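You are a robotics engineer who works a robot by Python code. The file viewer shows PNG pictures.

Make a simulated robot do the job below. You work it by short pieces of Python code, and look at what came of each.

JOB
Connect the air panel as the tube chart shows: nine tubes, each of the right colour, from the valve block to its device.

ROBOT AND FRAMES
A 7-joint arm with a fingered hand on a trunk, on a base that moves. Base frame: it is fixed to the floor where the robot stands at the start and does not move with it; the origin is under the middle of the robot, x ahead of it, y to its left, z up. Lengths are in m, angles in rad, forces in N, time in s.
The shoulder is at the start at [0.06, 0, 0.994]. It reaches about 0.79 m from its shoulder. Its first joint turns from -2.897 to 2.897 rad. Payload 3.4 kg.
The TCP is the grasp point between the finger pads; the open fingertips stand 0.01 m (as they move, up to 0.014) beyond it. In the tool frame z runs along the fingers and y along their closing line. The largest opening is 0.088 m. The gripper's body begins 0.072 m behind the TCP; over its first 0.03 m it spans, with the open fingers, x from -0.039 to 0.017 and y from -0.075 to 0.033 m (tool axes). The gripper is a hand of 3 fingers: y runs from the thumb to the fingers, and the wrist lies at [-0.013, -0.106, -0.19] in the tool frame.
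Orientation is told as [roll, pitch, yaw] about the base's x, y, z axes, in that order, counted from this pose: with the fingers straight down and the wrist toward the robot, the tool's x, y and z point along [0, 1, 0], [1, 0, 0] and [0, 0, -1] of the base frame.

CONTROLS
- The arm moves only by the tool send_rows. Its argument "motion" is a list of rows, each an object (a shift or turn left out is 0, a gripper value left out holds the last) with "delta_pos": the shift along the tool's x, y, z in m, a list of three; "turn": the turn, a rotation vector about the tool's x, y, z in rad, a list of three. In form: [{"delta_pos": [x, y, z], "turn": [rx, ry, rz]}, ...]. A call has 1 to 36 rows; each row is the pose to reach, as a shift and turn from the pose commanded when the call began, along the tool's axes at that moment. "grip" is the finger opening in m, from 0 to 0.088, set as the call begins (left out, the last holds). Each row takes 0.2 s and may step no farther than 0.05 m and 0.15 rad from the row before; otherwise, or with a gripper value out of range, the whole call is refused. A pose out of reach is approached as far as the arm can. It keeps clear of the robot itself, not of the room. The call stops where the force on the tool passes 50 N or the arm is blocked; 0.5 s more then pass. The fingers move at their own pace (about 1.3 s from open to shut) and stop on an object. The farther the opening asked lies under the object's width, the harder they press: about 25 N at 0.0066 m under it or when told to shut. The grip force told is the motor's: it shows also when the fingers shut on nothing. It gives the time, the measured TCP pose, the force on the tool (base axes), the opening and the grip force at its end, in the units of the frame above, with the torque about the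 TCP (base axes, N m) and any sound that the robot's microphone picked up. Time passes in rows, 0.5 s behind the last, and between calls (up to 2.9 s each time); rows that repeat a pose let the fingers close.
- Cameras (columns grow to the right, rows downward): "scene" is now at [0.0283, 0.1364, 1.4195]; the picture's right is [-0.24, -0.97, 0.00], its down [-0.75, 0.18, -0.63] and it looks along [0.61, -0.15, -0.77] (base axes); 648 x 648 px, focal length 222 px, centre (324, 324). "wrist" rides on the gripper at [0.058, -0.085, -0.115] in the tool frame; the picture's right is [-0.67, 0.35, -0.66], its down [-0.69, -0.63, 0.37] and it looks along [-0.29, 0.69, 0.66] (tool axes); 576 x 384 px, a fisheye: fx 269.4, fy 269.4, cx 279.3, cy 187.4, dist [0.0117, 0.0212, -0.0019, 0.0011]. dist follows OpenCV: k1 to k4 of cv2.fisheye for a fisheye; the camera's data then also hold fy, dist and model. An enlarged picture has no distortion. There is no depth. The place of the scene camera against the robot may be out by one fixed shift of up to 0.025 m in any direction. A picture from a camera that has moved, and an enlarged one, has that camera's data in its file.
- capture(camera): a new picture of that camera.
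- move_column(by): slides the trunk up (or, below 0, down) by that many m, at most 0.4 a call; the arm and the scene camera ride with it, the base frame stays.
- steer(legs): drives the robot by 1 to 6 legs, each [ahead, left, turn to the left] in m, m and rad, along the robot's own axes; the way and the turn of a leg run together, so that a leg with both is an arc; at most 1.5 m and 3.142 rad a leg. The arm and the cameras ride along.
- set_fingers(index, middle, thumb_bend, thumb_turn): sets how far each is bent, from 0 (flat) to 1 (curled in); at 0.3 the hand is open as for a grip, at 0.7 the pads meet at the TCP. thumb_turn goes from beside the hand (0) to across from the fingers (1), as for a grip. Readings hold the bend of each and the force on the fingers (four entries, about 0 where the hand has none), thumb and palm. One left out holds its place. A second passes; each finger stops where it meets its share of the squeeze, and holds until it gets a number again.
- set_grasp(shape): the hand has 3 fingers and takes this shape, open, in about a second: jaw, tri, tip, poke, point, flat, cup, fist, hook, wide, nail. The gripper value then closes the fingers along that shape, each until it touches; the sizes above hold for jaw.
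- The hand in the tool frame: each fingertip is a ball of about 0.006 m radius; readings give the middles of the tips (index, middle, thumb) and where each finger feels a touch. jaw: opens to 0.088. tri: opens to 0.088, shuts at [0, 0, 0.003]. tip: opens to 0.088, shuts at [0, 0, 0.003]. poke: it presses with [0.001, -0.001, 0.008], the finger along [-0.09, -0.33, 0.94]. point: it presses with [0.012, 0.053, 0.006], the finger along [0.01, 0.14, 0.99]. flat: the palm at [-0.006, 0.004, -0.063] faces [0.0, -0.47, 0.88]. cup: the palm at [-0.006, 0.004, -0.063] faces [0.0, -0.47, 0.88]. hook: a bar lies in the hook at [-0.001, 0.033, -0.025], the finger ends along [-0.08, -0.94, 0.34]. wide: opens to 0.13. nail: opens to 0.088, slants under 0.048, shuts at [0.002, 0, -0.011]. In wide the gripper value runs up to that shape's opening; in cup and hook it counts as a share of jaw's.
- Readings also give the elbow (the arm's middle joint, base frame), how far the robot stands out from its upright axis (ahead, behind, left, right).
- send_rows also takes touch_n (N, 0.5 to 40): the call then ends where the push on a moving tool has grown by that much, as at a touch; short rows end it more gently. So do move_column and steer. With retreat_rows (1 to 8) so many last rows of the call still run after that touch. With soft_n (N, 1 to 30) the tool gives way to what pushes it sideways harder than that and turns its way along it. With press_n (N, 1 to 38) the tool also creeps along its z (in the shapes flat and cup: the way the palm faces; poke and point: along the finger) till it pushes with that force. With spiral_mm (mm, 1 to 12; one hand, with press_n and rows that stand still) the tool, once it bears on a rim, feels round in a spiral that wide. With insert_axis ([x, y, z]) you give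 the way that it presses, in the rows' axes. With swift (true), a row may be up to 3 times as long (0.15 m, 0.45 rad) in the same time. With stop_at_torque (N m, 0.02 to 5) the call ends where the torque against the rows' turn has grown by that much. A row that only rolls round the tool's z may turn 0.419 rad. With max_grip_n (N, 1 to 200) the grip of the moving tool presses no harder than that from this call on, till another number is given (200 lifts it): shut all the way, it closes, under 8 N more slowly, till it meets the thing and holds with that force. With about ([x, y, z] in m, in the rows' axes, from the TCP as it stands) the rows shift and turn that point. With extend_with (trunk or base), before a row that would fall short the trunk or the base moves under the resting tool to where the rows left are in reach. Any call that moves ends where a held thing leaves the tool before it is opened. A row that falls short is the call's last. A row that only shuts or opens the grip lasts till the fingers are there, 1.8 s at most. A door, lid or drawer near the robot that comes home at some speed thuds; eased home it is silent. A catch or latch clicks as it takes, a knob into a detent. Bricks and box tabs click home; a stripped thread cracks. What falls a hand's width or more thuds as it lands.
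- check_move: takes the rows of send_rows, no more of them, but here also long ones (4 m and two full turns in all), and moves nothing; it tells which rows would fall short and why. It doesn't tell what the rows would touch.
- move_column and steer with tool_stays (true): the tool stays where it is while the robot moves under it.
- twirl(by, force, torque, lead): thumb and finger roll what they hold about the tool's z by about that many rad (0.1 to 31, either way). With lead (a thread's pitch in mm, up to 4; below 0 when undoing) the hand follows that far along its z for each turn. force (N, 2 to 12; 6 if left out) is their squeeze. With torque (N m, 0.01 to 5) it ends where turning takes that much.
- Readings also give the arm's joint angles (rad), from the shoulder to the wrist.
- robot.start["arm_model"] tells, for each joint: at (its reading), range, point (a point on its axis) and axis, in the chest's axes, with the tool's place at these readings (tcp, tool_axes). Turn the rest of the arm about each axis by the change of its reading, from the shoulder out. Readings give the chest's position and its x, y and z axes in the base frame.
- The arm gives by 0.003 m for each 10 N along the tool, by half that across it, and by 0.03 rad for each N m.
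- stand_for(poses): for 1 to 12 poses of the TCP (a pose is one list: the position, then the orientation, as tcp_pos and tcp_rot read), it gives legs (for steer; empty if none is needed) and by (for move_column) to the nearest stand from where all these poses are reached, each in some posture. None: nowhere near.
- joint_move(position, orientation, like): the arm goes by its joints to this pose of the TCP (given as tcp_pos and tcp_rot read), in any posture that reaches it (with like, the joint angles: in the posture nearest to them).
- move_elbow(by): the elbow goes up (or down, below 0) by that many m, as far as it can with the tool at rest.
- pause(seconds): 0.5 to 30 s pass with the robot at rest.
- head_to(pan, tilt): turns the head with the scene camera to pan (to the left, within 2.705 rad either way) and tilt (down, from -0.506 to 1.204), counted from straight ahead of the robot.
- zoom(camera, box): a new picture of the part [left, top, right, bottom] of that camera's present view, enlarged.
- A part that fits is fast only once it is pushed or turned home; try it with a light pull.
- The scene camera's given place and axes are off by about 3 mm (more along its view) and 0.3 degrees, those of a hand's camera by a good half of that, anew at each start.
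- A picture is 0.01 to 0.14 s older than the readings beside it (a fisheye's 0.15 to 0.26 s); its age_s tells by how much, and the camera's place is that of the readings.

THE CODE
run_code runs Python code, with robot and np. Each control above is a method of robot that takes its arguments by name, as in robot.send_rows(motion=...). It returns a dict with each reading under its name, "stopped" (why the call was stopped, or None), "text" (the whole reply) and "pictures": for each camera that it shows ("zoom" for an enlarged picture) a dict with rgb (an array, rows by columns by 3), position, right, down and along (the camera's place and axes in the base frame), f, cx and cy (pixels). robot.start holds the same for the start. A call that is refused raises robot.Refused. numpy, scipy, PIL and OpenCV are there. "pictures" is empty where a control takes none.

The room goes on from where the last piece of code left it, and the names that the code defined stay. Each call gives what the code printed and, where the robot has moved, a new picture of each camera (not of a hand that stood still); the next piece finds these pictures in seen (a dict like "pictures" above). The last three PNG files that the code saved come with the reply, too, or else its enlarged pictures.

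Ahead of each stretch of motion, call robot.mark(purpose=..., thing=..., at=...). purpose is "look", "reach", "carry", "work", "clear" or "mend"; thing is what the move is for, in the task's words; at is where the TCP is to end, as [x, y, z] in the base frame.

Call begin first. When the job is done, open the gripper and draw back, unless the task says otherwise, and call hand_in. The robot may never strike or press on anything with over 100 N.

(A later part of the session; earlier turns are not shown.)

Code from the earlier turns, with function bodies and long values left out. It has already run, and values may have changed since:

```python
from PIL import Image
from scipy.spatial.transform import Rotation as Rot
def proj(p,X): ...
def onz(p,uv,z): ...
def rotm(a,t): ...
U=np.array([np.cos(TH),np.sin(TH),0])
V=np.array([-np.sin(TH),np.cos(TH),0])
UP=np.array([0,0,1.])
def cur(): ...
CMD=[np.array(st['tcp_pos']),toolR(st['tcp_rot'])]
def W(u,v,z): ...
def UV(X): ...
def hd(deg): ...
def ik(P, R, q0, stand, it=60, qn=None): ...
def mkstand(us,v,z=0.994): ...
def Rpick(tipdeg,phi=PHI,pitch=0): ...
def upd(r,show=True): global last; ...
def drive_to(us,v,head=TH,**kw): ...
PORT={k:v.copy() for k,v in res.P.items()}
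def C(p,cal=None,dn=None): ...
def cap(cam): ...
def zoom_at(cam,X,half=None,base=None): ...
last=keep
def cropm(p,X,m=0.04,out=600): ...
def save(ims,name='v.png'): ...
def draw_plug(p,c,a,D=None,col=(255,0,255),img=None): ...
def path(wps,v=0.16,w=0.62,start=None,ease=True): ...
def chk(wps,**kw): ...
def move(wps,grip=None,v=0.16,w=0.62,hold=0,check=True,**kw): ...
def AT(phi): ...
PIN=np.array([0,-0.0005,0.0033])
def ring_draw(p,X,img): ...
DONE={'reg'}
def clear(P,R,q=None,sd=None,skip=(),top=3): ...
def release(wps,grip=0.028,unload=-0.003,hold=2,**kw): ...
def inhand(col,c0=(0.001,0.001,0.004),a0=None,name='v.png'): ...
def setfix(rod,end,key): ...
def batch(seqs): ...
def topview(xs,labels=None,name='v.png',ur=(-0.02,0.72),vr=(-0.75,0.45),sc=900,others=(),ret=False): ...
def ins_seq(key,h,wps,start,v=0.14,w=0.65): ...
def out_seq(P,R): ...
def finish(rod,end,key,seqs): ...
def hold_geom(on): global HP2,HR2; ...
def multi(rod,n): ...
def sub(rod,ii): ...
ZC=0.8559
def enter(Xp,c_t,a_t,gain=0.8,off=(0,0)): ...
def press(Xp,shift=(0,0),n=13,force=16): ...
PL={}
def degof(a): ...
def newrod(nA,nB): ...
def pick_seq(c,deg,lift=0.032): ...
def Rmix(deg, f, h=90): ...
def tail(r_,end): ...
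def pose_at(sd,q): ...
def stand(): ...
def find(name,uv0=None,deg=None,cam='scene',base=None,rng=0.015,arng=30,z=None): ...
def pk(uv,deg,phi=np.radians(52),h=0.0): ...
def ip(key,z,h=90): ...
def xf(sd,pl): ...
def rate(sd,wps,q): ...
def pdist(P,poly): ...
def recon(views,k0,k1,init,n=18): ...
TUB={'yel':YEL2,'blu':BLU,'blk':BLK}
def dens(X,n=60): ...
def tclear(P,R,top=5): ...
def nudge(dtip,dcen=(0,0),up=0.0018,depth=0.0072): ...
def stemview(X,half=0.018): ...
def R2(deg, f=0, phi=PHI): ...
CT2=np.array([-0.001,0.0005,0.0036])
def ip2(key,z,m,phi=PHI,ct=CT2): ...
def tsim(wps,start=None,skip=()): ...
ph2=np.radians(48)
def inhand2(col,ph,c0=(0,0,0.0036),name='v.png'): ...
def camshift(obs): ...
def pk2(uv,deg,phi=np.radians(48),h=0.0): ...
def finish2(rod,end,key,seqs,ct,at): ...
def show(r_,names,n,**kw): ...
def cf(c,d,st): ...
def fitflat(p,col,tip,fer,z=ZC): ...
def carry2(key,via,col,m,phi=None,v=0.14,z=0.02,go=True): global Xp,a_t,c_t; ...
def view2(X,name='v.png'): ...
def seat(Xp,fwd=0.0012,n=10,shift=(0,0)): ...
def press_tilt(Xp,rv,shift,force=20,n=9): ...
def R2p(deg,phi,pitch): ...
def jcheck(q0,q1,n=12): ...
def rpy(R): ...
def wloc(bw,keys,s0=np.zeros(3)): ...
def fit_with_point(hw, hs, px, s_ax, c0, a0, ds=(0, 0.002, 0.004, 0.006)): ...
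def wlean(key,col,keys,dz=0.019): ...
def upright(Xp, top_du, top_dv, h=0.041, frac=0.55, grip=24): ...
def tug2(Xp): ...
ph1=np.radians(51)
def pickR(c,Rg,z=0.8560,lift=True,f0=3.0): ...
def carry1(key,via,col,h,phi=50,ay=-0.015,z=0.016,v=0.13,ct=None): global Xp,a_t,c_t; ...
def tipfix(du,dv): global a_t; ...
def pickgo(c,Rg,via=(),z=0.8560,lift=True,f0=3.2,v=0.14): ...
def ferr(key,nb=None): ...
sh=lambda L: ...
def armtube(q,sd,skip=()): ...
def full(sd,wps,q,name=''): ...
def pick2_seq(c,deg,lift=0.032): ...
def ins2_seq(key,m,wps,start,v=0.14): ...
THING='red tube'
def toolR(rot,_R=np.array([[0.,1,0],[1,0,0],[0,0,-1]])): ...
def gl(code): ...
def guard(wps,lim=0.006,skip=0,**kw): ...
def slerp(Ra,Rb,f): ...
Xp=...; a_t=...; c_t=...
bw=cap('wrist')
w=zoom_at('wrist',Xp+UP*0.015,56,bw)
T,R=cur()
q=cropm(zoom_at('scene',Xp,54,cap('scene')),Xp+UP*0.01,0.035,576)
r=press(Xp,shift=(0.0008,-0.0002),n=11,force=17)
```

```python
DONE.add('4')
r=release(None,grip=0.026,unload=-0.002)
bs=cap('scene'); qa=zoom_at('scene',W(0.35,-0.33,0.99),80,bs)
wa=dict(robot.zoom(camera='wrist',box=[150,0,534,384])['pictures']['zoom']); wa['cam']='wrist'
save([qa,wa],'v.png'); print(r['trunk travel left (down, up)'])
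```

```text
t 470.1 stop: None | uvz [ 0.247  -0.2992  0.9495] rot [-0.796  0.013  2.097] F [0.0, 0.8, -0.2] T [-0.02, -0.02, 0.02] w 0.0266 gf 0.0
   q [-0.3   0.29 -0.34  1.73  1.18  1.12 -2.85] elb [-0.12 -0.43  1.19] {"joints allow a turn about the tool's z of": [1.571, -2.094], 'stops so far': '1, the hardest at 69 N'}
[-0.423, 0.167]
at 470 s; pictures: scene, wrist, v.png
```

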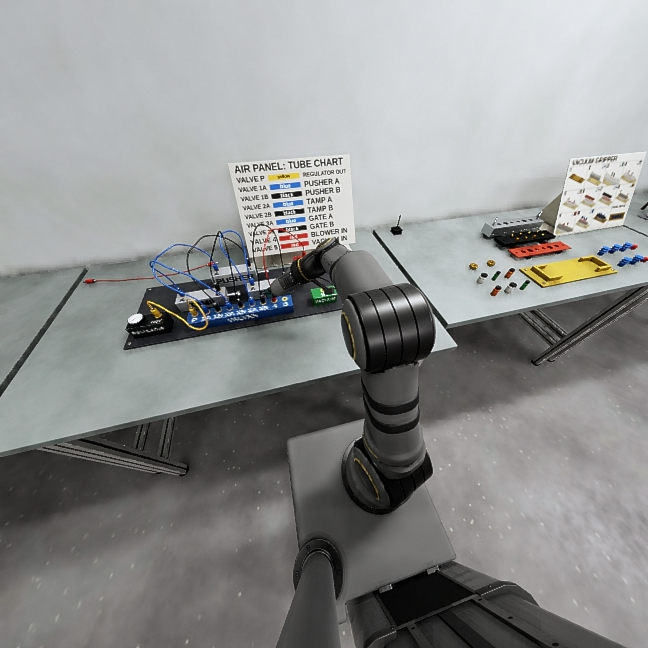

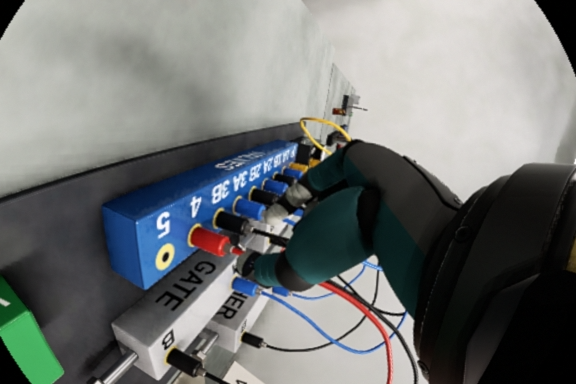

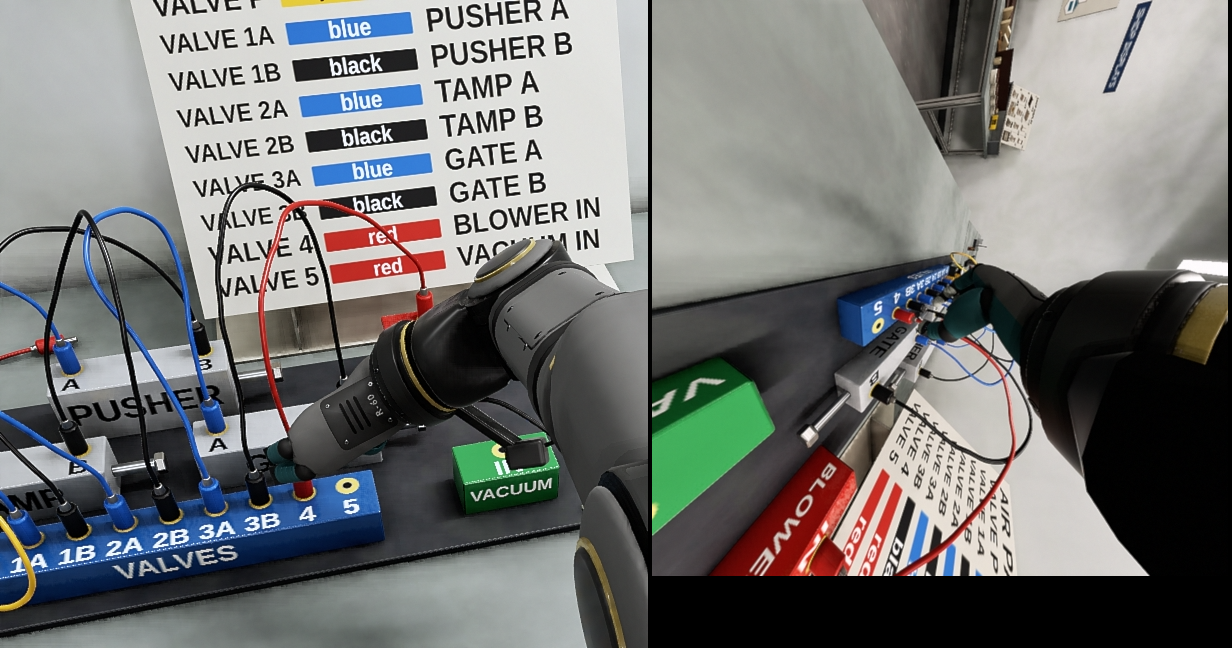

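```python
r1s=[(300,465),(283,420),(265,350),(262,290),(272,235),(295,205),(325,203),(365,222),(400,248),(420,270),(424,285)]
r1w=[tuple(proj(C(wa),PORT['4']+UP*0.034)),(325,345),(350,380),(362,420),(358,465),(335,510),(290,548),(245,575),tuple(proj(C(wa),PORT['bl']+UP*0.034))]
TUB['r1']=recon([(qa,r1s),(wa,r1w)],'4','bl',[(0.28,-0.29,1.0),(0.35,-0.33,1.07),(0.43,-0.4,1.01)]); print(np.round(TUB['r1'][::3],3))
Pp,Rp=pk((0.584,-0.066),-85,ph1,0)
for us in (-0.02,0.01,0.04):
    for vs in (-0.2,-0.1,0.0,0.07):
        sd_=mkstand(us,vs,1.116); q_,e=ik(Pp,Rp,np.array([0.2,0.9,0,1.2,-0.8,0.9,0.7]),sd_)
        print(us,vs,'e %.3f'%e,np.round(q_,2),'arm %.3f %s'%armtube(q_,sd_))
print(tclear(Pp,Rp),[(k,round(d*1000)) for k,d in clear(Pp,Rp)])
bs=cap('scene')
for z_ in (0.72,0.75,0.78): print(z_,UV(onz(C(bs),(288,437),z_)))
```

```text
4 bl cost 14 len 0.392
[[ 0.275 -0.29   0.924]
 [ 0.282 -0.286  0.993]
 [ 0.321 -0.293  1.048]
 [ 0.378 -0.323  1.069]
 [ 0.416 -0.369  1.036]
 [ 0.447 -0.405  0.987]]
-0.02 -0.2 e 0.000 [-0.44  1.32  0.03  0.81 -1.16  0.87  0.85] arm -0.027 blu
-0.02 -0.1 e 0.000 [-0.33  1.14 -0.09  1.15 -1.26  0.63  0.98] arm -0.003 blu
-0.02 0.0 e 0.000 [-0.22  1.09 -0.22  1.28 -1.36  0.41  1.06] arm 0.016 blu
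-0.02 0.07 e 0.000 [-0.13  1.11 -0.31  1.28 -1.4   0.26  1.07] arm 0.027 blu
0.01 -0.2 e 0.000 [-0.48  1.18 -0.01  1.08 -1.22  0.82  1.02] arm -0.013 blu
0.01 -0.1 e 0.000 [-0.39  1.05 -0.15  1.35 -1.35  0.59  1.15] arm 0.007 blu
0.01 0.0 e 0.000 [-0.31  1.02 -0.32  1.47 -1.51  0.36  1.29] arm 0.024 blu
0.01 0.07 e 0.000 [-0.28  1.06 -0.48  1.47 -1.73  0.18  1.52] arm 0.036 blu
0.04 -0.2 e 0.000 [-0.53  1.08 -0.03  1.28 -1.27  0.8   1.15] arm -0.005 blu
0.04 -0.1 e 0.000 [-0.45  0.97 -0.19  1.53 -1.43  0.57  1.3 ] arm 0.012 blu
0.04 0.0 e 0.000 [-0.39  0.95 -0.39  1.64 -1.71  0.34  1.55] arm 0.029 blu
0.04 0.07 e 0.000 [-0.24  0.95 -0.4   1.64 -2.08  0.27  1.81] arm 0.038 blu
[('wrist-blu', 49), ('wrist-b1', 82), ('palm-blu', 101), ('cam-b1', 106), ('thumb-blu', 114)] [('cam-plate', 38), ('thumb-plate', 62), ('index-wall', 72)]
0.72 [-0.0873 -0.2591  0.72  ]
0.75 [-0.0949 -0.2619  0.75  ]
0.78 [-0.1025 -0.2647  0.78  ]
at 470 s; pictures: none, as the robot has not moved
```

```python
PL['r2R']=(W(0.584,-0.066,ZC),hd(-84)); PL['r2L']=(W(0.585,0.367,ZC),hd(88))
rod=newrod('r2R','r2L'); rod.posts=list(rod.posts)+[np.array([0.367,-0.338,1.03]),np.array([0.28,-0.288,0.99]),np.array([0.19,-0.07,0.89]),np.array([0.2,-0.02,0.89])]
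s_=pick_seq(PL['r2R'][0],-84); Rc=Rmix(-90,0)
def haul(zc,h,uu=0.35,vv=0.2,vs=-0.46):
    a1=path([(W(0.575,-0.02,1.0),Rmix(-86,0)),(W(0.52,0.13,1.15),Rc),(W(uu,vv,zc),Rc)],start=s_[-1],v=0.16)
    a2=path([(W(uu-0.244,vv,zc),Rc)],start=a1[-1],v=0.2); a3=path([(W(uu-0.244,vv+vs,zc),Rc)],start=a2[-1],v=0.2)
    vv_=[(W(0.16,-0.39,1.06),Rmix(-90+(h-90)*0.4,0.5)),(W(0.255,-0.455,0.975),Rmix(h-180,0.95))]
    return s_+a1+a2+a3+[a3[-1]]*2+ins_seq('vac',h,vv_,a3[-1]),len(s_+a1),len(s_+a1+a2),len(s_+a1+a2+a3)
sq,n1,n2,n3=haul(1.2,70); hold_geom(True); snaps=[]; rr_=rod.copy(); idx=[0,n1-6,n1,n2,n2+5,n2+8,n3]
for i0,i1 in zip(idx[:-1],idx[1:]):
    rr_.run(batch([sq[i0:i1+1]]*3),end=0); snaps.append(rr_.x.copy())
Image.fromarray(topview(np.array([s[j] for s in snaps for j in (0,2)]),ret=True,ur=(-0.02,0.72),vr=(-0.6,0.45),sc=900,others=list(TUB.values()))).save('v.png'); print(np.degrees(rr_.Th)); rH=rr_; nH=n3
```

```text
[ 8.7133 22.9813 27.6819]
at 470 s; pictures: v.png
```

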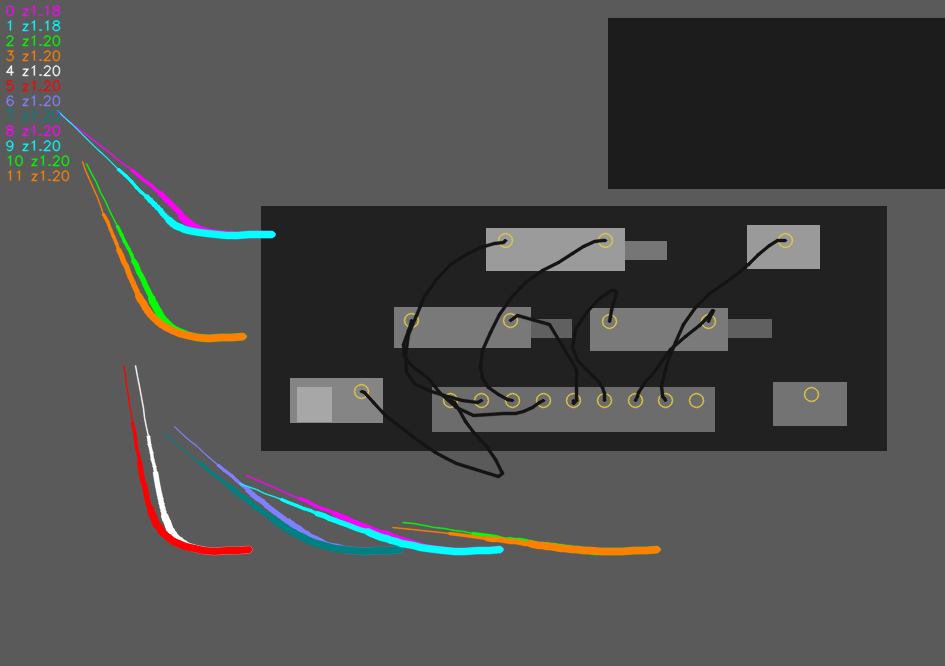

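```python
stH=sq[nH]; hs_=(90,70,50)
def vvac(h): return [(W(0.16,-0.39,1.06),Rmix(-90+(h-90)*0.4,0.5)),(W(0.255,-0.455,0.975),Rmix(h-180,0.95))]
seqs=[[stH]*2+ins_seq('vac',h,vvac(h),stH) for h in hs_ for i in range(3)]
rV=multi(rH,3); finish(rV,0,'vac',seqs); show(rV,['h%d'%h for h in hs_],3,vr=(-0.65,0.18))
cs,ds=tail(rV,1); print(np.round(cs,3),np.round(ds))
import shutil; shutil.copy('v.png','a.png')
seqs=[]
def v5(c,d,m): return [(W(0.15,(c[1]-0.30)/2,1.0),R2(d+(m-d)*0.35,0.55,ph2)),(W(0.235,-0.325,1.01),R2(m-6,0.95,ph2))]
for i in range(9): s2=pick2_seq(cs[i],ds[i]); seqs.append(s2+ins2_seq('5',200,v5(cs[i],ds[i],200),s2[-1]))
r5=rV.copy(); hold_geom(True); r5.run(batch(seqs),end=1,ct=CT2,at=AT(-ph2)); show(r5,['in h%d'%h for h in hs_],3,vr=(-0.65,0.18)); shutil.copy('v.png','b.png')
hold_geom(False); setfix(r5,1,'5'); r5.run(batch([out_seq(*s[-1]) for s in seqs])); show(r5,['out h%d'%h for h in hs_],3,vr=(-0.65,0.18))
Image.fromarray(np.vstack([np.array(Image.open(f)) for f in ('a.png','b.png','v.png')])).save('v.png')
```

```text
[[ 0.15  -0.098  0.856]
 [ 0.148 -0.101  0.856]
 [ 0.15  -0.103  0.855]
 [ 0.152 -0.099  0.856]
 [ 0.152 -0.104  0.856]
 [ 0.154 -0.104  0.855]
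 [ 0.155 -0.102  0.856]
 [ 0.156 -0.108  0.855]
 [ 0.159 -0.108  0.855]] [112. 116. 120. 113. 118. 120. 114. 117. 119.]
at 470 s; pictures: a.png, b.png, v.png
```

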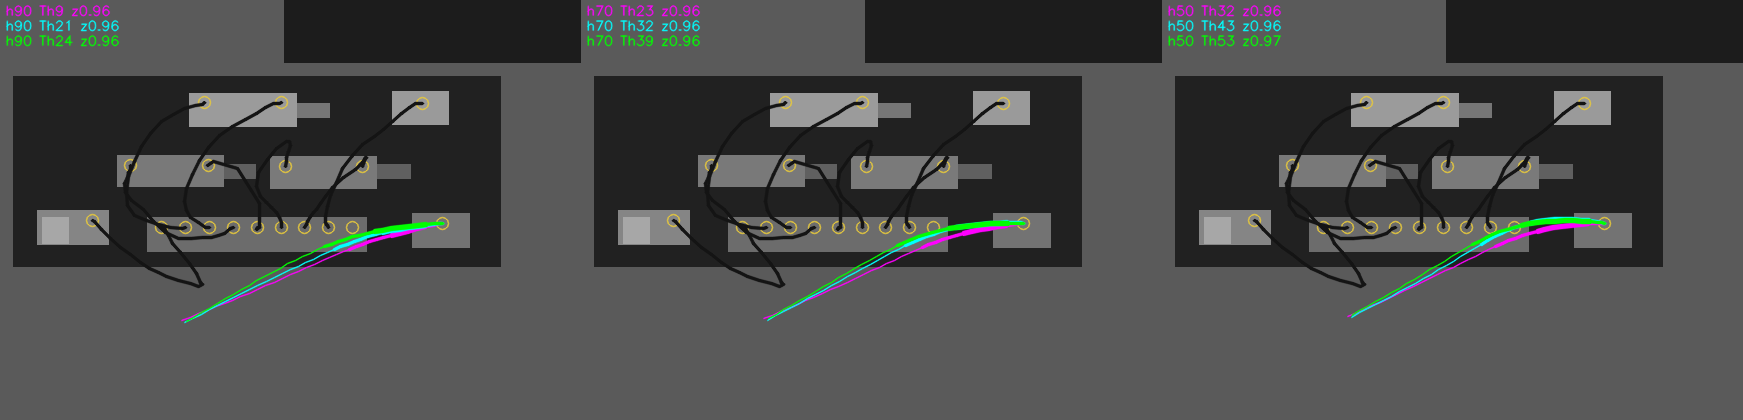

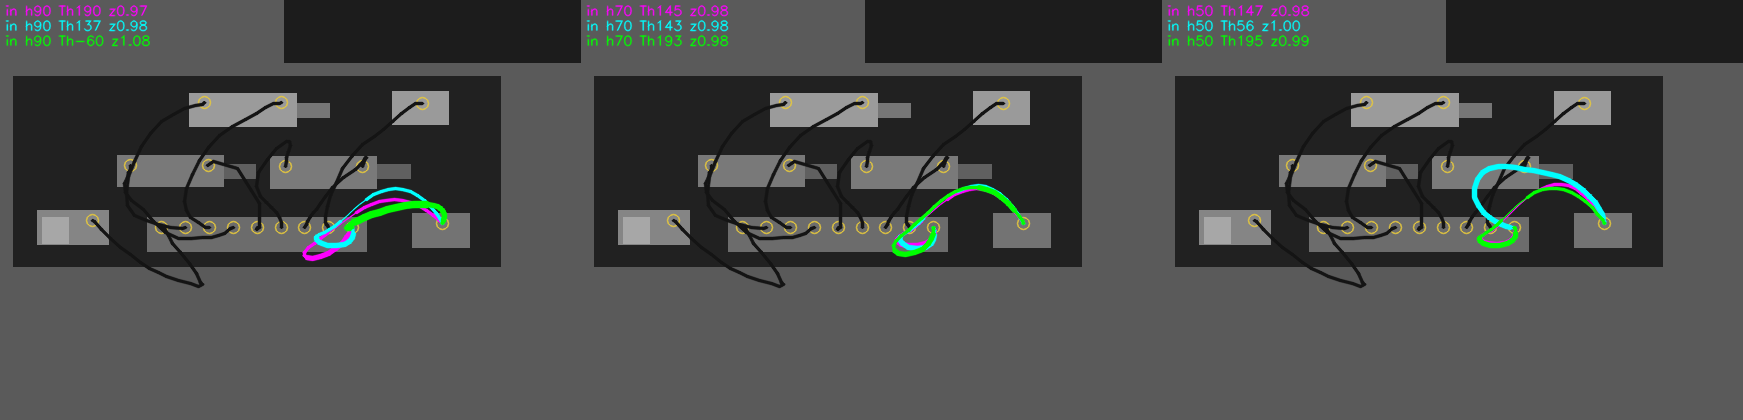

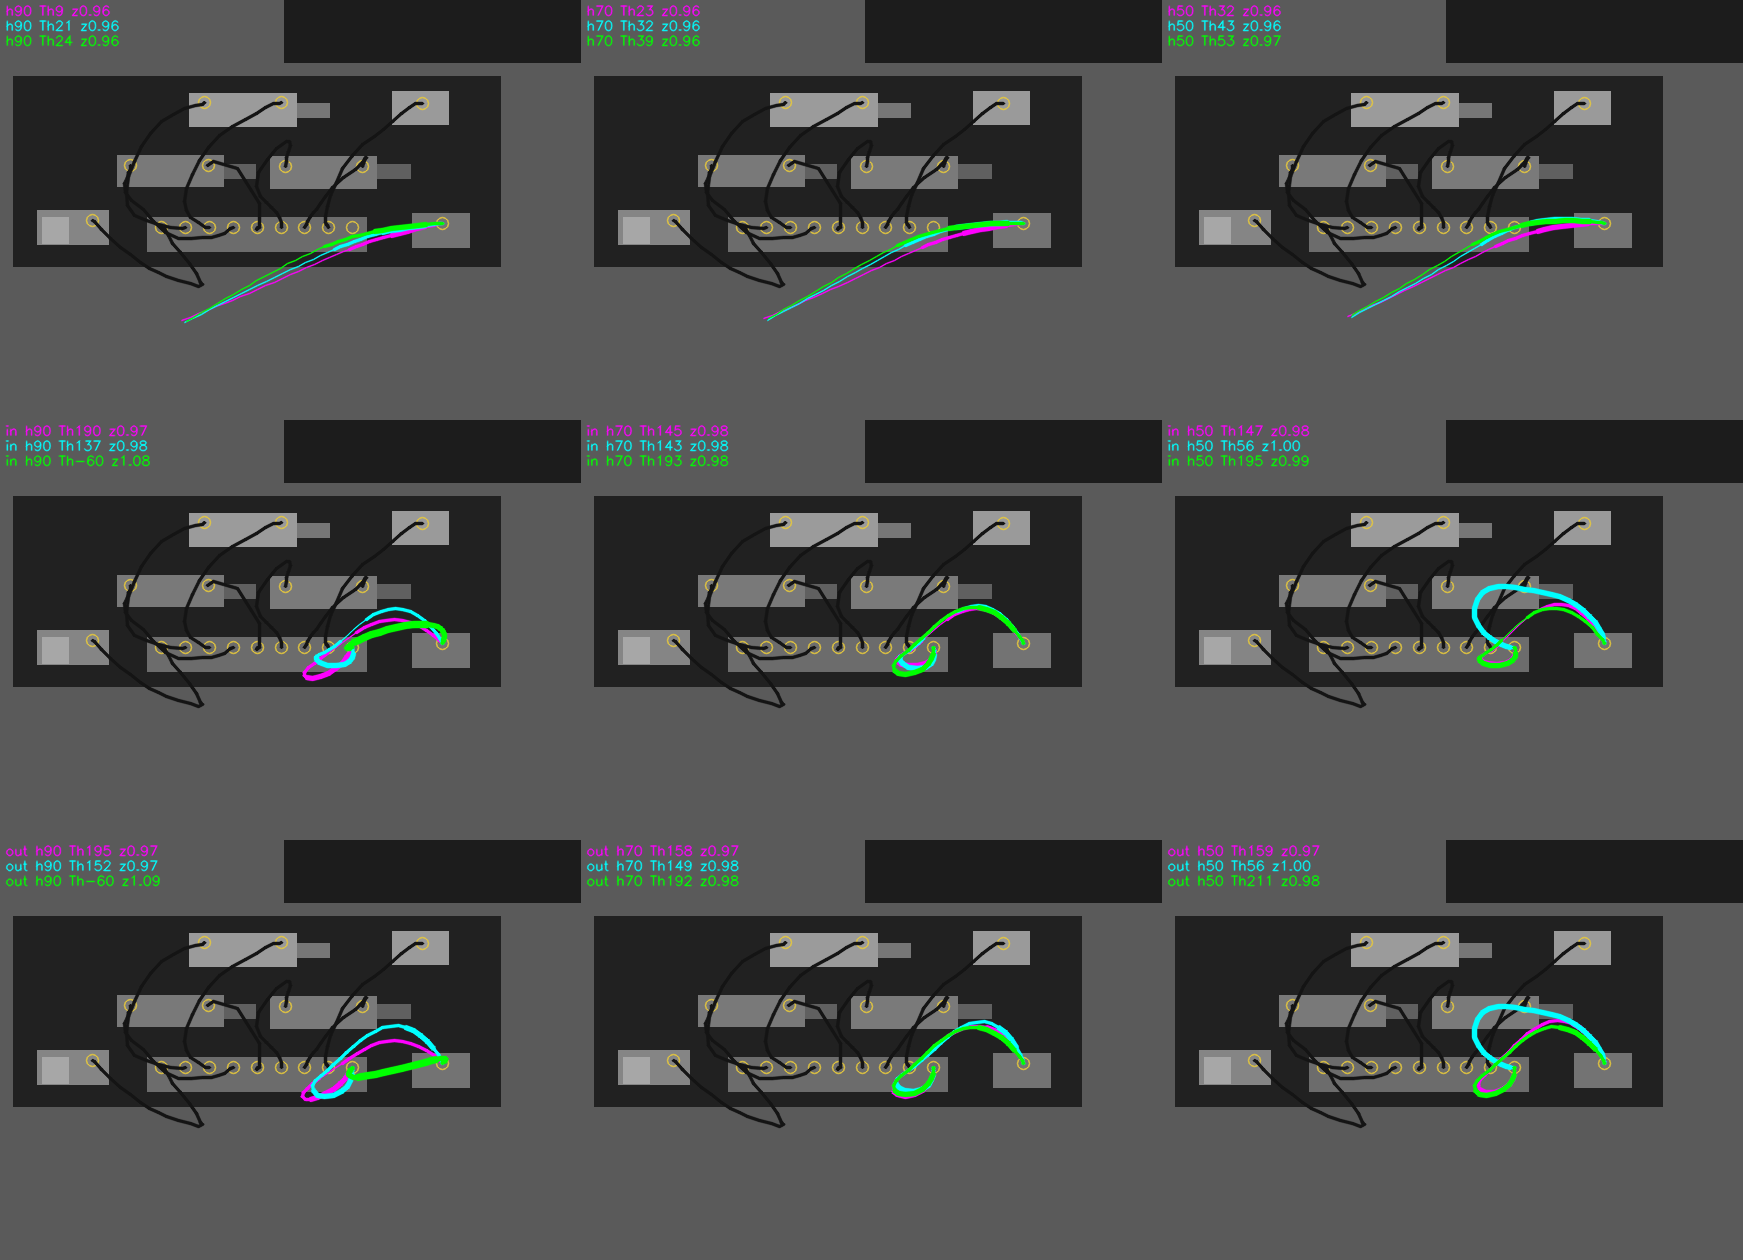

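```python
V5={'A':lambda d:[(W(0.15,-0.125,0.97),R2(d,0.75,ph2)),(W(0.19,-0.21,1.02),R2(140,1,ph2)),(W(0.25,-0.315,1.0),R2(192,1,ph2))],
    'B':lambda d:[(W(0.16,-0.15,1.08),R2(d,0.5,ph2)),(W(0.21,-0.25,1.13),R2(150,1,ph2)),(W(0.26,-0.32,1.02),R2(195,1,ph2))],
    'C':lambda d:[(W(0.16,-0.14,1.04),R2(d,0.7,ph2)),(W(0.21,-0.23,1.07),R2(125,1.15,ph2)),(W(0.255,-0.32,1.02),R2(170,1.05,ph2))],
    'D':lambda d:[(W(0.11,-0.16,1.0),R2(135,0.7,ph2)),(W(0.08,-0.28,1.03),R2(170,1,ph2)),(W(0.2,-0.33,1.01),R2(198,1,ph2))],
    'E':lambda d:[(W(0.16,-0.16,1.12),R2(d+15,0.3,ph2)),(W(0.2,-0.28,1.2),R2(165,0.8,ph2)),(W(0.26,-0.325,1.06),R2(198,1,ph2))],
    'F':lambda d:[(W(0.13,-0.15,1.05),R2(d+25,0.6,ph2)),(W(0.14,-0.25,1.1),R2(180,1,ph2)),(W(0.24,-0.32,1.03),R2(200,1,ph2))]}
def try5(rV_,V5,m=200,name='v.png'):
    cs,ds=tail(rV_,1); n=rV_.B; seqs=[]
    for k in V5:
        for i in range(n): s2=pick2_seq(cs[i],ds[i]); seqs.append(s2+ins2_seq('5',m,V5[k](ds[i]),s2[-1]))
    r5=multi(rV_,len(V5)); finish2(r5,1,'5',seqs,CT2,AT(-ph2)); show(r5,list(V5),n,vr=(-0.65,0.0),ur=(0.05,0.5)); shutil.copy('v.png',name) if name!='v.png' else None; return r5
r5=try5(sub(rV,[0,1,2,3,4,5]),V5)
```

```text
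at 470 s; pictures: v.png
```

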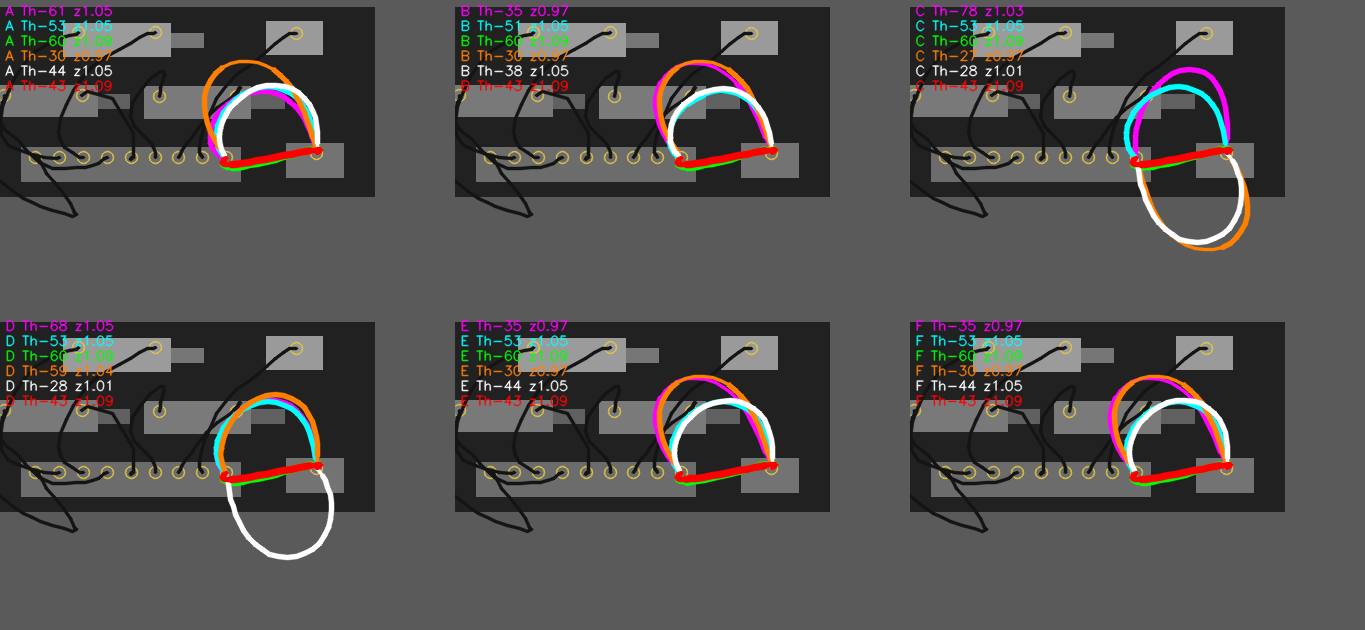

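```python
qn_=np.array(last['joint angles']); T,R=cur(); sA=stand()[:3]+(1.116,); sB=mkstand(0.02,0.0,1.116)
print([tclear(T+UP*h,R,1) for h in (0,0.03,0.06,0.1,0.167)])
def shiftto(sd_from,sd_to,pose):
    Rr=rotm(UP,sd_to[2]-sd_from[2]); o=np.array([sd_from[0],sd_from[1],sd_from[3]]); o2=np.array([sd_to[0],sd_to[1],sd_to[3]]); return (o2+Rr@(pose[0]-o),Rr@pose[1])
Rk=Rpick(-85,ph1); pre=(W(0.54,-0.02,1.16),Rk); preA=shiftto(sB,sA,pre); print(UV(preA[0]))
Ra=pose_at(sA,qn_)[1]; print('rot',Rot.from_matrix(preA[1]@Ra.T).as_rotvec(), Rot.from_matrix(preA[1]@Ra.T).magnitude())
wA=[(W(0.25,-0.38,1.16),slerp(Ra,preA[1],0.45)),preA]
q_=full(sA,wA,qn_,'pre')
wD=[(W(0.575,-0.04,1.0),Rk),pk((0.584,-0.066),-85,ph1,0.035)]
q_=full(sB,wD,q_,'hover'); q_=full(sB,[pk((0.584,-0.066),-85,ph1,0)],q_,'pick')
wH=[(W(0.583,-0.066,0.89),Rk),(W(0.575,-0.02,1.0),Rmix(-86,0)),(W(0.51,0.12,1.14),Rc),(W(0.335,0.185,1.2),Rc)]
q_=full(sB,wH,q_,'haul'); qH=q_
for z_,vs in ((1.116,-0.47),(1.116,-0.5),(0.95,-0.47)):
    sC=mkstand(-0.224,vs,z_); print(z_,vs,UV(pose_at(sC,qH)[0]))
    q_=full(sC,vvac(80)+[ip('vac',0.016,80),ip('vac',-0.013,80)],qH,'vac')
    Pv,Rv=ip('vac',0,80); PLp,RLp=pk2((0.13,-0.11),117,ph2,0.04)
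    q_=full(sC,[(W(0.265,-0.485,0.96),Rv),(W(0.16,-0.40,1.02),slerp(Rv,RLp,0.4)),(PLp,RLp)],q_,'toL')
    for m in (196,204):
        full(sC,V5['F'](117)+[ip2('5',0.02,m,np.radians(46)),ip2('5',-0.012,m,np.radians(45))],q_,'v5 %d'%m)
```

```text
[[('thumb-r1', 35)], [('thumb-r1', 38)], [('thumb-r1', 43)], [('thumb-r1', 58)], [('thumb-k2', 83)]]
[ 0.2952 -0.469   1.16  ]
rot [ 0.0687  0.1161 -1.9003] 1.9051283437408475
pre     n18 err 0.000 marg 0.17(q7) dq 0.45 q4 1.55..1.99 [-0.21  0.27 -0.02  1.55 -0.87  0.82  0.32] [('thumb-plug4', 194), ('index-plug4', 194)] [('thumb-k2', 83), ('index-k2', 90)] arm 229 k2
hover   n12 err 0.000 marg 0.95(q4) dq 0.11 q4 1.55..1.62 [-0.33  0.89 -0.33  1.56 -1.47  0.36  1.22] [('index-wall', 72), ('cam-plate', 73)] [('wrist-blu', 47), ('palm-blu', 89)] arm 38 blu
pick    n3 err 0.000 marg 1.01(q4) dq 0.09 q4 1.53..1.56 [-0.35  1.   -0.36  1.53 -1.56  0.34  1.38] [('cam-plate', 38), ('thumb-plate', 62)] [('wrist-blu', 46), ('wrist-b1', 82)] arm 26 blu
haul    n21 err 0.000 marg 0.52(q6) dq 0.15 q4 1.42..1.70 [-0.72  0.02  0.22  1.7  -0.87  1.49  0.84] [('cam-plate', 44), ('thumb-plate', 64)] [('wrist-blu', 44), ('wrist-b1', 83)] arm 27 blu
1.116 -0.47 [ 0.091 -0.285  1.2  ]
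vac     n18 err 0.000 marg 0.28(q4) dq 0.82 q4 1.73..2.28 [-0.22  1.   -0.65  1.8   2.13  1.26 -1.2 ] [('index-vac', 11), ('thumb-vac', 12)] [('index-k2', 138), ('index-r1', 146)] arm 277 r1
toL     n20 err 0.000 marg 0.22(q4) dq 0.10 q4 1.81..2.34 [-0.99  0.81 -0.52  1.93  2.16  0.85 -1.41] [('index-vac', 16), ('thumb-vac', 16)] [('index-yel', 9), ('mid-yel', 24)] arm 142 r1
v5 196  n27 err 0.001 marg 0.00(q7) dq 0.62 q4 1.80..2.36 [-2.43 -1.02 -2.24  1.8   0.69  0.32 -3.  ] [('index-plug4', 11), ('thumb-valve', 15)] [('index-yel', 9), ('index-r1', 17)] arm 143 r1
v5 204  n27 err 0.001 marg 0.00(q7) dq 0.62 q4 1.70..2.36 [-2.5  -1.01 -2.33  1.7   0.64  0.52 -3.  ] [('index-plug4', 14), ('thumb-valve', 15)] [('index-yel', 9), ('index-r1', 19)] arm 143 r1
1.116 -0.5 [ 0.091 -0.315  1.2  ]
vac     n18 err 0.000 marg 0.30(q4) dq 0.87 q4 1.72..2.27 [-0.22  0.94 -0.55  1.85  2.14  1.16 -1.26] [('index-vac', 11), ('thumb-vac', 12)] [('index-k2', 138), ('index-r1', 146)] arm 287 r1
toL     n20 err 0.000 marg 0.22(q4) dq 0.11 q4 1.85..2.34 [-0.9   0.79 -0.35  1.86  2.15  0.72 -1.43] [('index-vac', 16), ('thumb-vac', 16)] [('index-yel', 9), ('mid-yel', 24)] arm 142 r1
v5 196  n27 err 0.000 marg 0.08(q2) dq 0.65 q4 1.80..2.31 [-2.3  -1.39 -1.9   1.8  -0.9   0.3  -1.68] [('index-plug4', 11), ('thumb-valve', 15)] [('index-yel', 9), ('index-r1', 17)] arm 143 r1
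v5 204  n27 err 0.000 marg 0.05(q2) dq 0.65 q4 1.70..2.31 [-2.32 -1.41 -1.89  1.7  -0.6   0.45 -2.07] [('index-plug4', 14), ('thumb-valve', 15)] [('index-yel', 9), ('index-r1', 19)] arm 143 r1
0.95 -0.47 [ 0.091 -0.285  1.034]
vac     n18 err 0.000 marg 0.54(q6) dq 0.38 q4 1.71..1.90 [-0.37  0.55 -0.84  1.86  1.76  1.15 -0.86] [('index-vac', 11), ('thumb-vac', 12)] [('index-k2', 138), ('index-r1', 146)] arm 281 k1
toL     n20 err 0.000 marg 0.42(q4) dq 0.16 q4 1.82..2.14 [-0.97  0.31 -0.49  1.94  1.51  0.64 -0.84] [('index-vac', 16), ('thumb-vac', 16)] [('index-yel', 9), ('mid-yel', 24)] arm 142 r1
v5 196  n27 err 0.000 marg 0.43(q2) dq 0.24 q4 1.50..1.93 [-2.14 -1.04 -1.63  1.77 -0.45  0.56 -1.79] [('index-plug4', 11), ('thumb-valve', 15)] [('index-yel', 9), ('index-r1', 17)] arm 143 r1
v5 204  n27 err 0.000 marg 0.33(q2) dq 0.24 q4 1.50..1.93 [-2.18 -1.14 -1.61  1.67 -0.44  0.73 -1.93] [('index-plug4', 14), ('thumb-valve', 15)] [('index-yel', 9), ('index-r1', 19)] arm 143 r1
at 470 s; pictures: none, as the robot has not moved
```

```python
c,a=PL['r2R']; Pg=c-Rk@PIN
robot.mark(purpose='reach',thing=THING,at=[float(x) for x in Pg])
r=upd(robot.move_column(by=0.167)); CMD[:]=cur()
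preA=shiftto(sB,stand(),pre); Ra=cur()[1]
wA=[(W(0.25,-0.38,1.16),slerp(Ra,preA[1],0.45)),preA]
if not r['stopped'] and guard(wA):
    r=move(wA)
    if r and not r['stopped'] and UV(cur()[0])[2]>1.15 and stand()[3]>1.11:
        r=drive_to(0.02,0.0)
```

```text
t 472.7 stop: None | uvz [ 0.2489 -0.2991  1.1153] rot [-0.796  0.013  2.097] F [0.5, -0.8, 0.0] T [0.01, 0.0, -0.01] w 0.0266 gf 0.0
   q [-0.31  0.29 -0.35  1.73  1.19  1.12 -2.85] elb [-0.12 -0.43  1.36] {'stops so far': '1, the hardest at 69 N'}
   guard 219 mm plug4
18 rows: every row is in reach
t 476.7 stop: None | uvz [ 0.2938 -0.4693  1.1617] rot [-0.679 -0.004  0.195] F [0.3, -0.4, -0.1] T [0.0, 0.04, -0.01] w 0.0266 gf 0.0
   q [-0.2   0.26 -0.01  1.55 -0.88  0.82  0.32] elb [-0.12 -0.43  1.36] {"joints allow a turn about the tool's z of": [1.92, -1.396], 'stops so far': '1, the hardest at 69 N'}
   err mm [-0.9 -1.   0.7] rad 0.0051
t 479.9 stop: None | uvz [ 0.5321 -0.0223  1.1611] rot [-0.683 -0.004  0.195] F [-0.6, -0.5, -0.2] T [-0.03, 0.02, 0.0] w 0.0266 gf 0.0
   q [-0.2   0.27 -0.01  1.55 -0.88  0.83  0.33] elb [0.11 0.02 1.36] {'stops so far': '1, the hardest at 69 N'}
base [0.3602, 0.0364, 0.109] [-0.0467 -0.0027  1.116 ]
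at 480 s; pictures: scene, wrist
```

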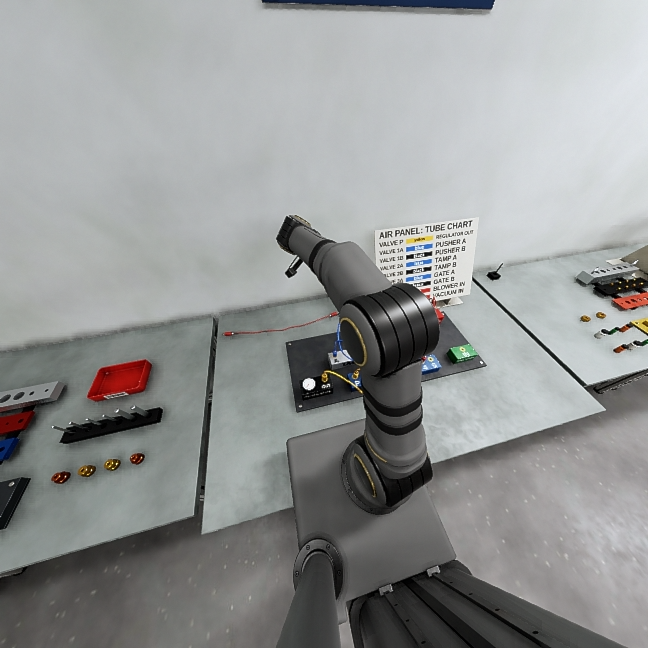

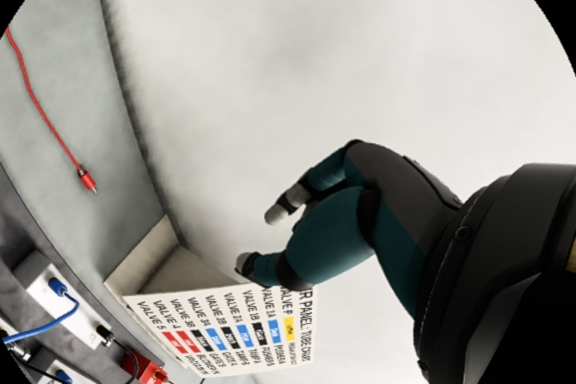

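```python
_=find('r2R',cam='wrist',rng=0.015,arng=18)
c,a=PL['r2R']; Rg=Rpick(degof(a),ph1); Pg=c-Rg@PIN
wD=[(Pg+UP*0.14-U*0.008+V*0.022,Rg),(Pg+UP*0.036,Rg)]
full(stand(),wD,np.array(last['joint angles']),'hover')
if abs(UV(c)[0]-0.584)<0.01 and abs(degof(a)+85)<10 and guard(wD):
    r=move(wD,hold=2)
    if r and not r['stopped']: save([find('r2R',cam='wrist',rng=0.012,arng=18)])
```

```text
r2R 0.85 fit c [ 0.5814 -0.0644  0.8559] a [ 0.1612 -0.9869 -0.    ] deg -80.7 n [[('b', 118), ('s', 28), ('f', 1)]] cost 4.7  
hover   n12 err 0.000 marg 0.93(q4) dq 0.14 q4 1.55..1.63 [-0.34  0.88 -0.35  1.58 -1.6   0.29  1.3 ] [('cam-plate', 74), ('thumb-plate', 77)] [('wrist-blu', 35), ('wrist-b1', 81)] arm 29 blu
   guard 72 mm table
12 rows: every row is in reach
t 482.8 stop: None | uvz [ 0.5821 -0.0611  0.896 ] rot [-0.682  0.001  0.27 ] F [-0.3, 1.0, -0.4] T [0.0, 0.0, 0.02] w 0.0266 gf 0.0
   q [-0.35  0.89 -0.37  1.58 -1.57  0.28  1.29] elb [0.23 0.06 1.26] {'mean force': [-0.69, -0.04, -0.04], "joints allow a turn about the tool's z of": [1.571, 0.0], 'stops so far': '1, the hardest at 69 N'}
   err mm [0.4 1.2 1.5] rad 0.0017
r2R 0.75 fit c [ 0.5821 -0.0654  0.8559] a [ 0.1653 -0.9862 -0.0001] deg -80.5 n [[('b', 91), ('s', 17), ('f', 6)]] cost 3.4
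at 483 s; pictures: scene, wrist, v.png
```

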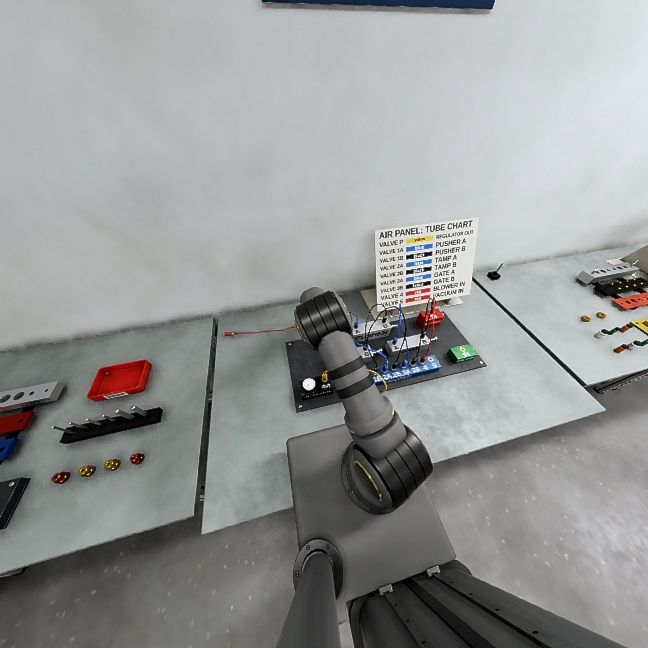

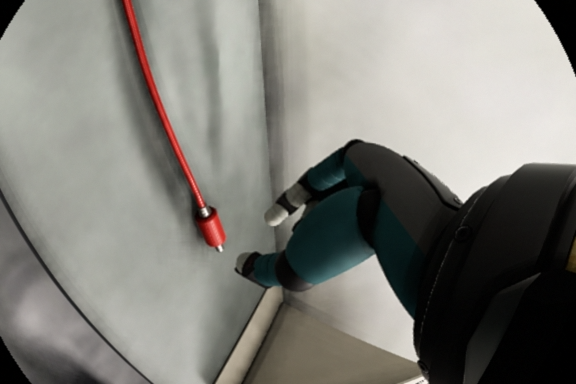

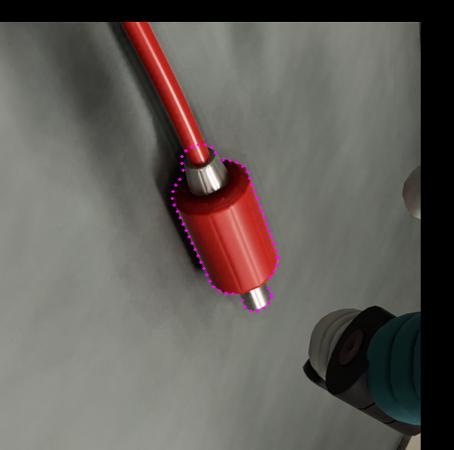

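```python
c,a=PL['r2R']; DEST=PORT['vac']+UP*0.015
r=pickgo(c,Rpick(degof(a),ph1))
ct,at=inhand('r',a0=AT(ph1))
qn_=np.array(last['joint angles'])
wH=[(W(0.575,-0.015,1.0),Rmix(-84,0)),(W(0.51,0.12,1.14),Rc),(W(0.335,0.185,1.2),Rc)]
qH=full(stand(),wH,qn_,'haul'); print(chk(wH))
for z_,vs in ((1.116,-0.47),(0.95,-0.47)):
    sC=mkstand(-0.224,vs,z_); print(z_,vs,UV(pose_at(sC,qH)[0]))
    q_=full(sC,vvac(80)+[ip('vac',0.016,80),ip('vac',-0.013,80)],qH,'vac')
```

```text
t 484.3 stop: None | uvz [ 0.5803 -0.0643  0.8598] rot [-0.685  0.     0.27 ] F [-0.2, 0.7, 2.8] T [0.01, 0.09, -0.02] w 0.0266 gf 0.1
   q [-0.36  0.99 -0.39  1.55 -1.75  0.28  1.52] elb [0.24 0.07 1.23] {'touch': [None, None, [0.0034, -0.0226, 0.0095]], "joints allow a turn about the tool's z of": [1.571, -0.175], 'stops so far': '1, the hardest at 69 N'}
[0.0, 0.0, 0.0, 0.0, 2.4, 0.0] plug in tool [0.0014 0.0016 0.0039]
t 485.9 stop: None | uvz [ 0.5815 -0.0644  0.8594] rot [-0.683 -0.001  0.27 ] F [1.0, -1.2, 4.4] T [0.01, -0.12, -0.02] w 0.0109 gf 10.0
   q [-0.36  1.   -0.39  1.55 -1.76  0.28  1.53] elb [0.24 0.07 1.23] {'mean force': [1.0, 0.44, 4.66], 'touch': [[0.0025, 0.0094, 0.0063], None, [0.0006, -0.0071, 0.0027]], "joints allow a turn about the tool's z of": [1.571, -0.175], 'stops so far': '1, the hardest at 69 N'}
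[13.8, 0.0, 0.1, 0.0, 8.4, 0.1] [[0.0005, 0.0119, 0.0027], [-0.0062, -0.0026, -0.0429], [0.0002, -0.0111, 0.0023]]
t 487.6 stop: None | uvz [ 0.5818 -0.0632  0.8895] rot [-0.684 -0.001  0.272] F [0.6, 0.2, 0.9] T [0.03, 0.0, -0.01] w 0.0119 gf 4.4
   q [-0.36  0.91 -0.39  1.58 -1.61  0.27  1.34] elb [0.23 0.07 1.25] {'touch': [[0.0015, 0.0075, 0.0022], None, [-0.0008, -0.0071, 0.0022]], "joints allow a turn about the tool's z of": [1.571, 0.0], 'stops so far': '1, the hardest at 69 N'}
[3.8, 0.1, 0.1, 0.0, 3.9, 0.1] [[0.0005, 0.0124, 0.003], [-0.0077, -0.0028, -0.048], [-0.0001, -0.0118, 0.0025]]
in hand [-0.0006  0.0013  0.0034] [-0.75    0.0868  0.6557] n 0.0024 s 0.0024 phi 48.8
haul    n20 err 0.000 marg 0.52(q6) dq 0.17 q4 1.38..1.68 [-0.73  0.04  0.2   1.68 -0.87  1.49  0.83] [('cam-plate', 74), ('index-wall', 77)] [('wrist-blu', 35), ('wrist-b1', 82)] arm 29 blu
20 rows: every row is in reach
True
1.116 -0.47 [ 0.0981 -0.2834  1.2   ]
vac     n18 err 0.000 marg 0.28(q4) dq 0.82 q4 1.70..2.28 [-0.23  1.01 -0.66  1.8   2.14  1.26 -1.2 ] [('index-vac', 11), ('thumb-vac', 12)] [('index-k2', 138), ('index-r1', 146)] arm 276 r1
0.95 -0.47 [ 0.0981 -0.2834  1.034 ]
vac     n18 err 0.000 marg 0.54(q6) dq 0.38 q4 1.68..1.90 [-0.37  0.55 -0.84  1.86  1.76  1.15 -0.86] [('index-vac', 11), ('thumb-vac', 12)] [('index-k2', 138), ('index-k1', 143)] arm 275 k1
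at 488 s; pictures: scene, wrist, v.png
```

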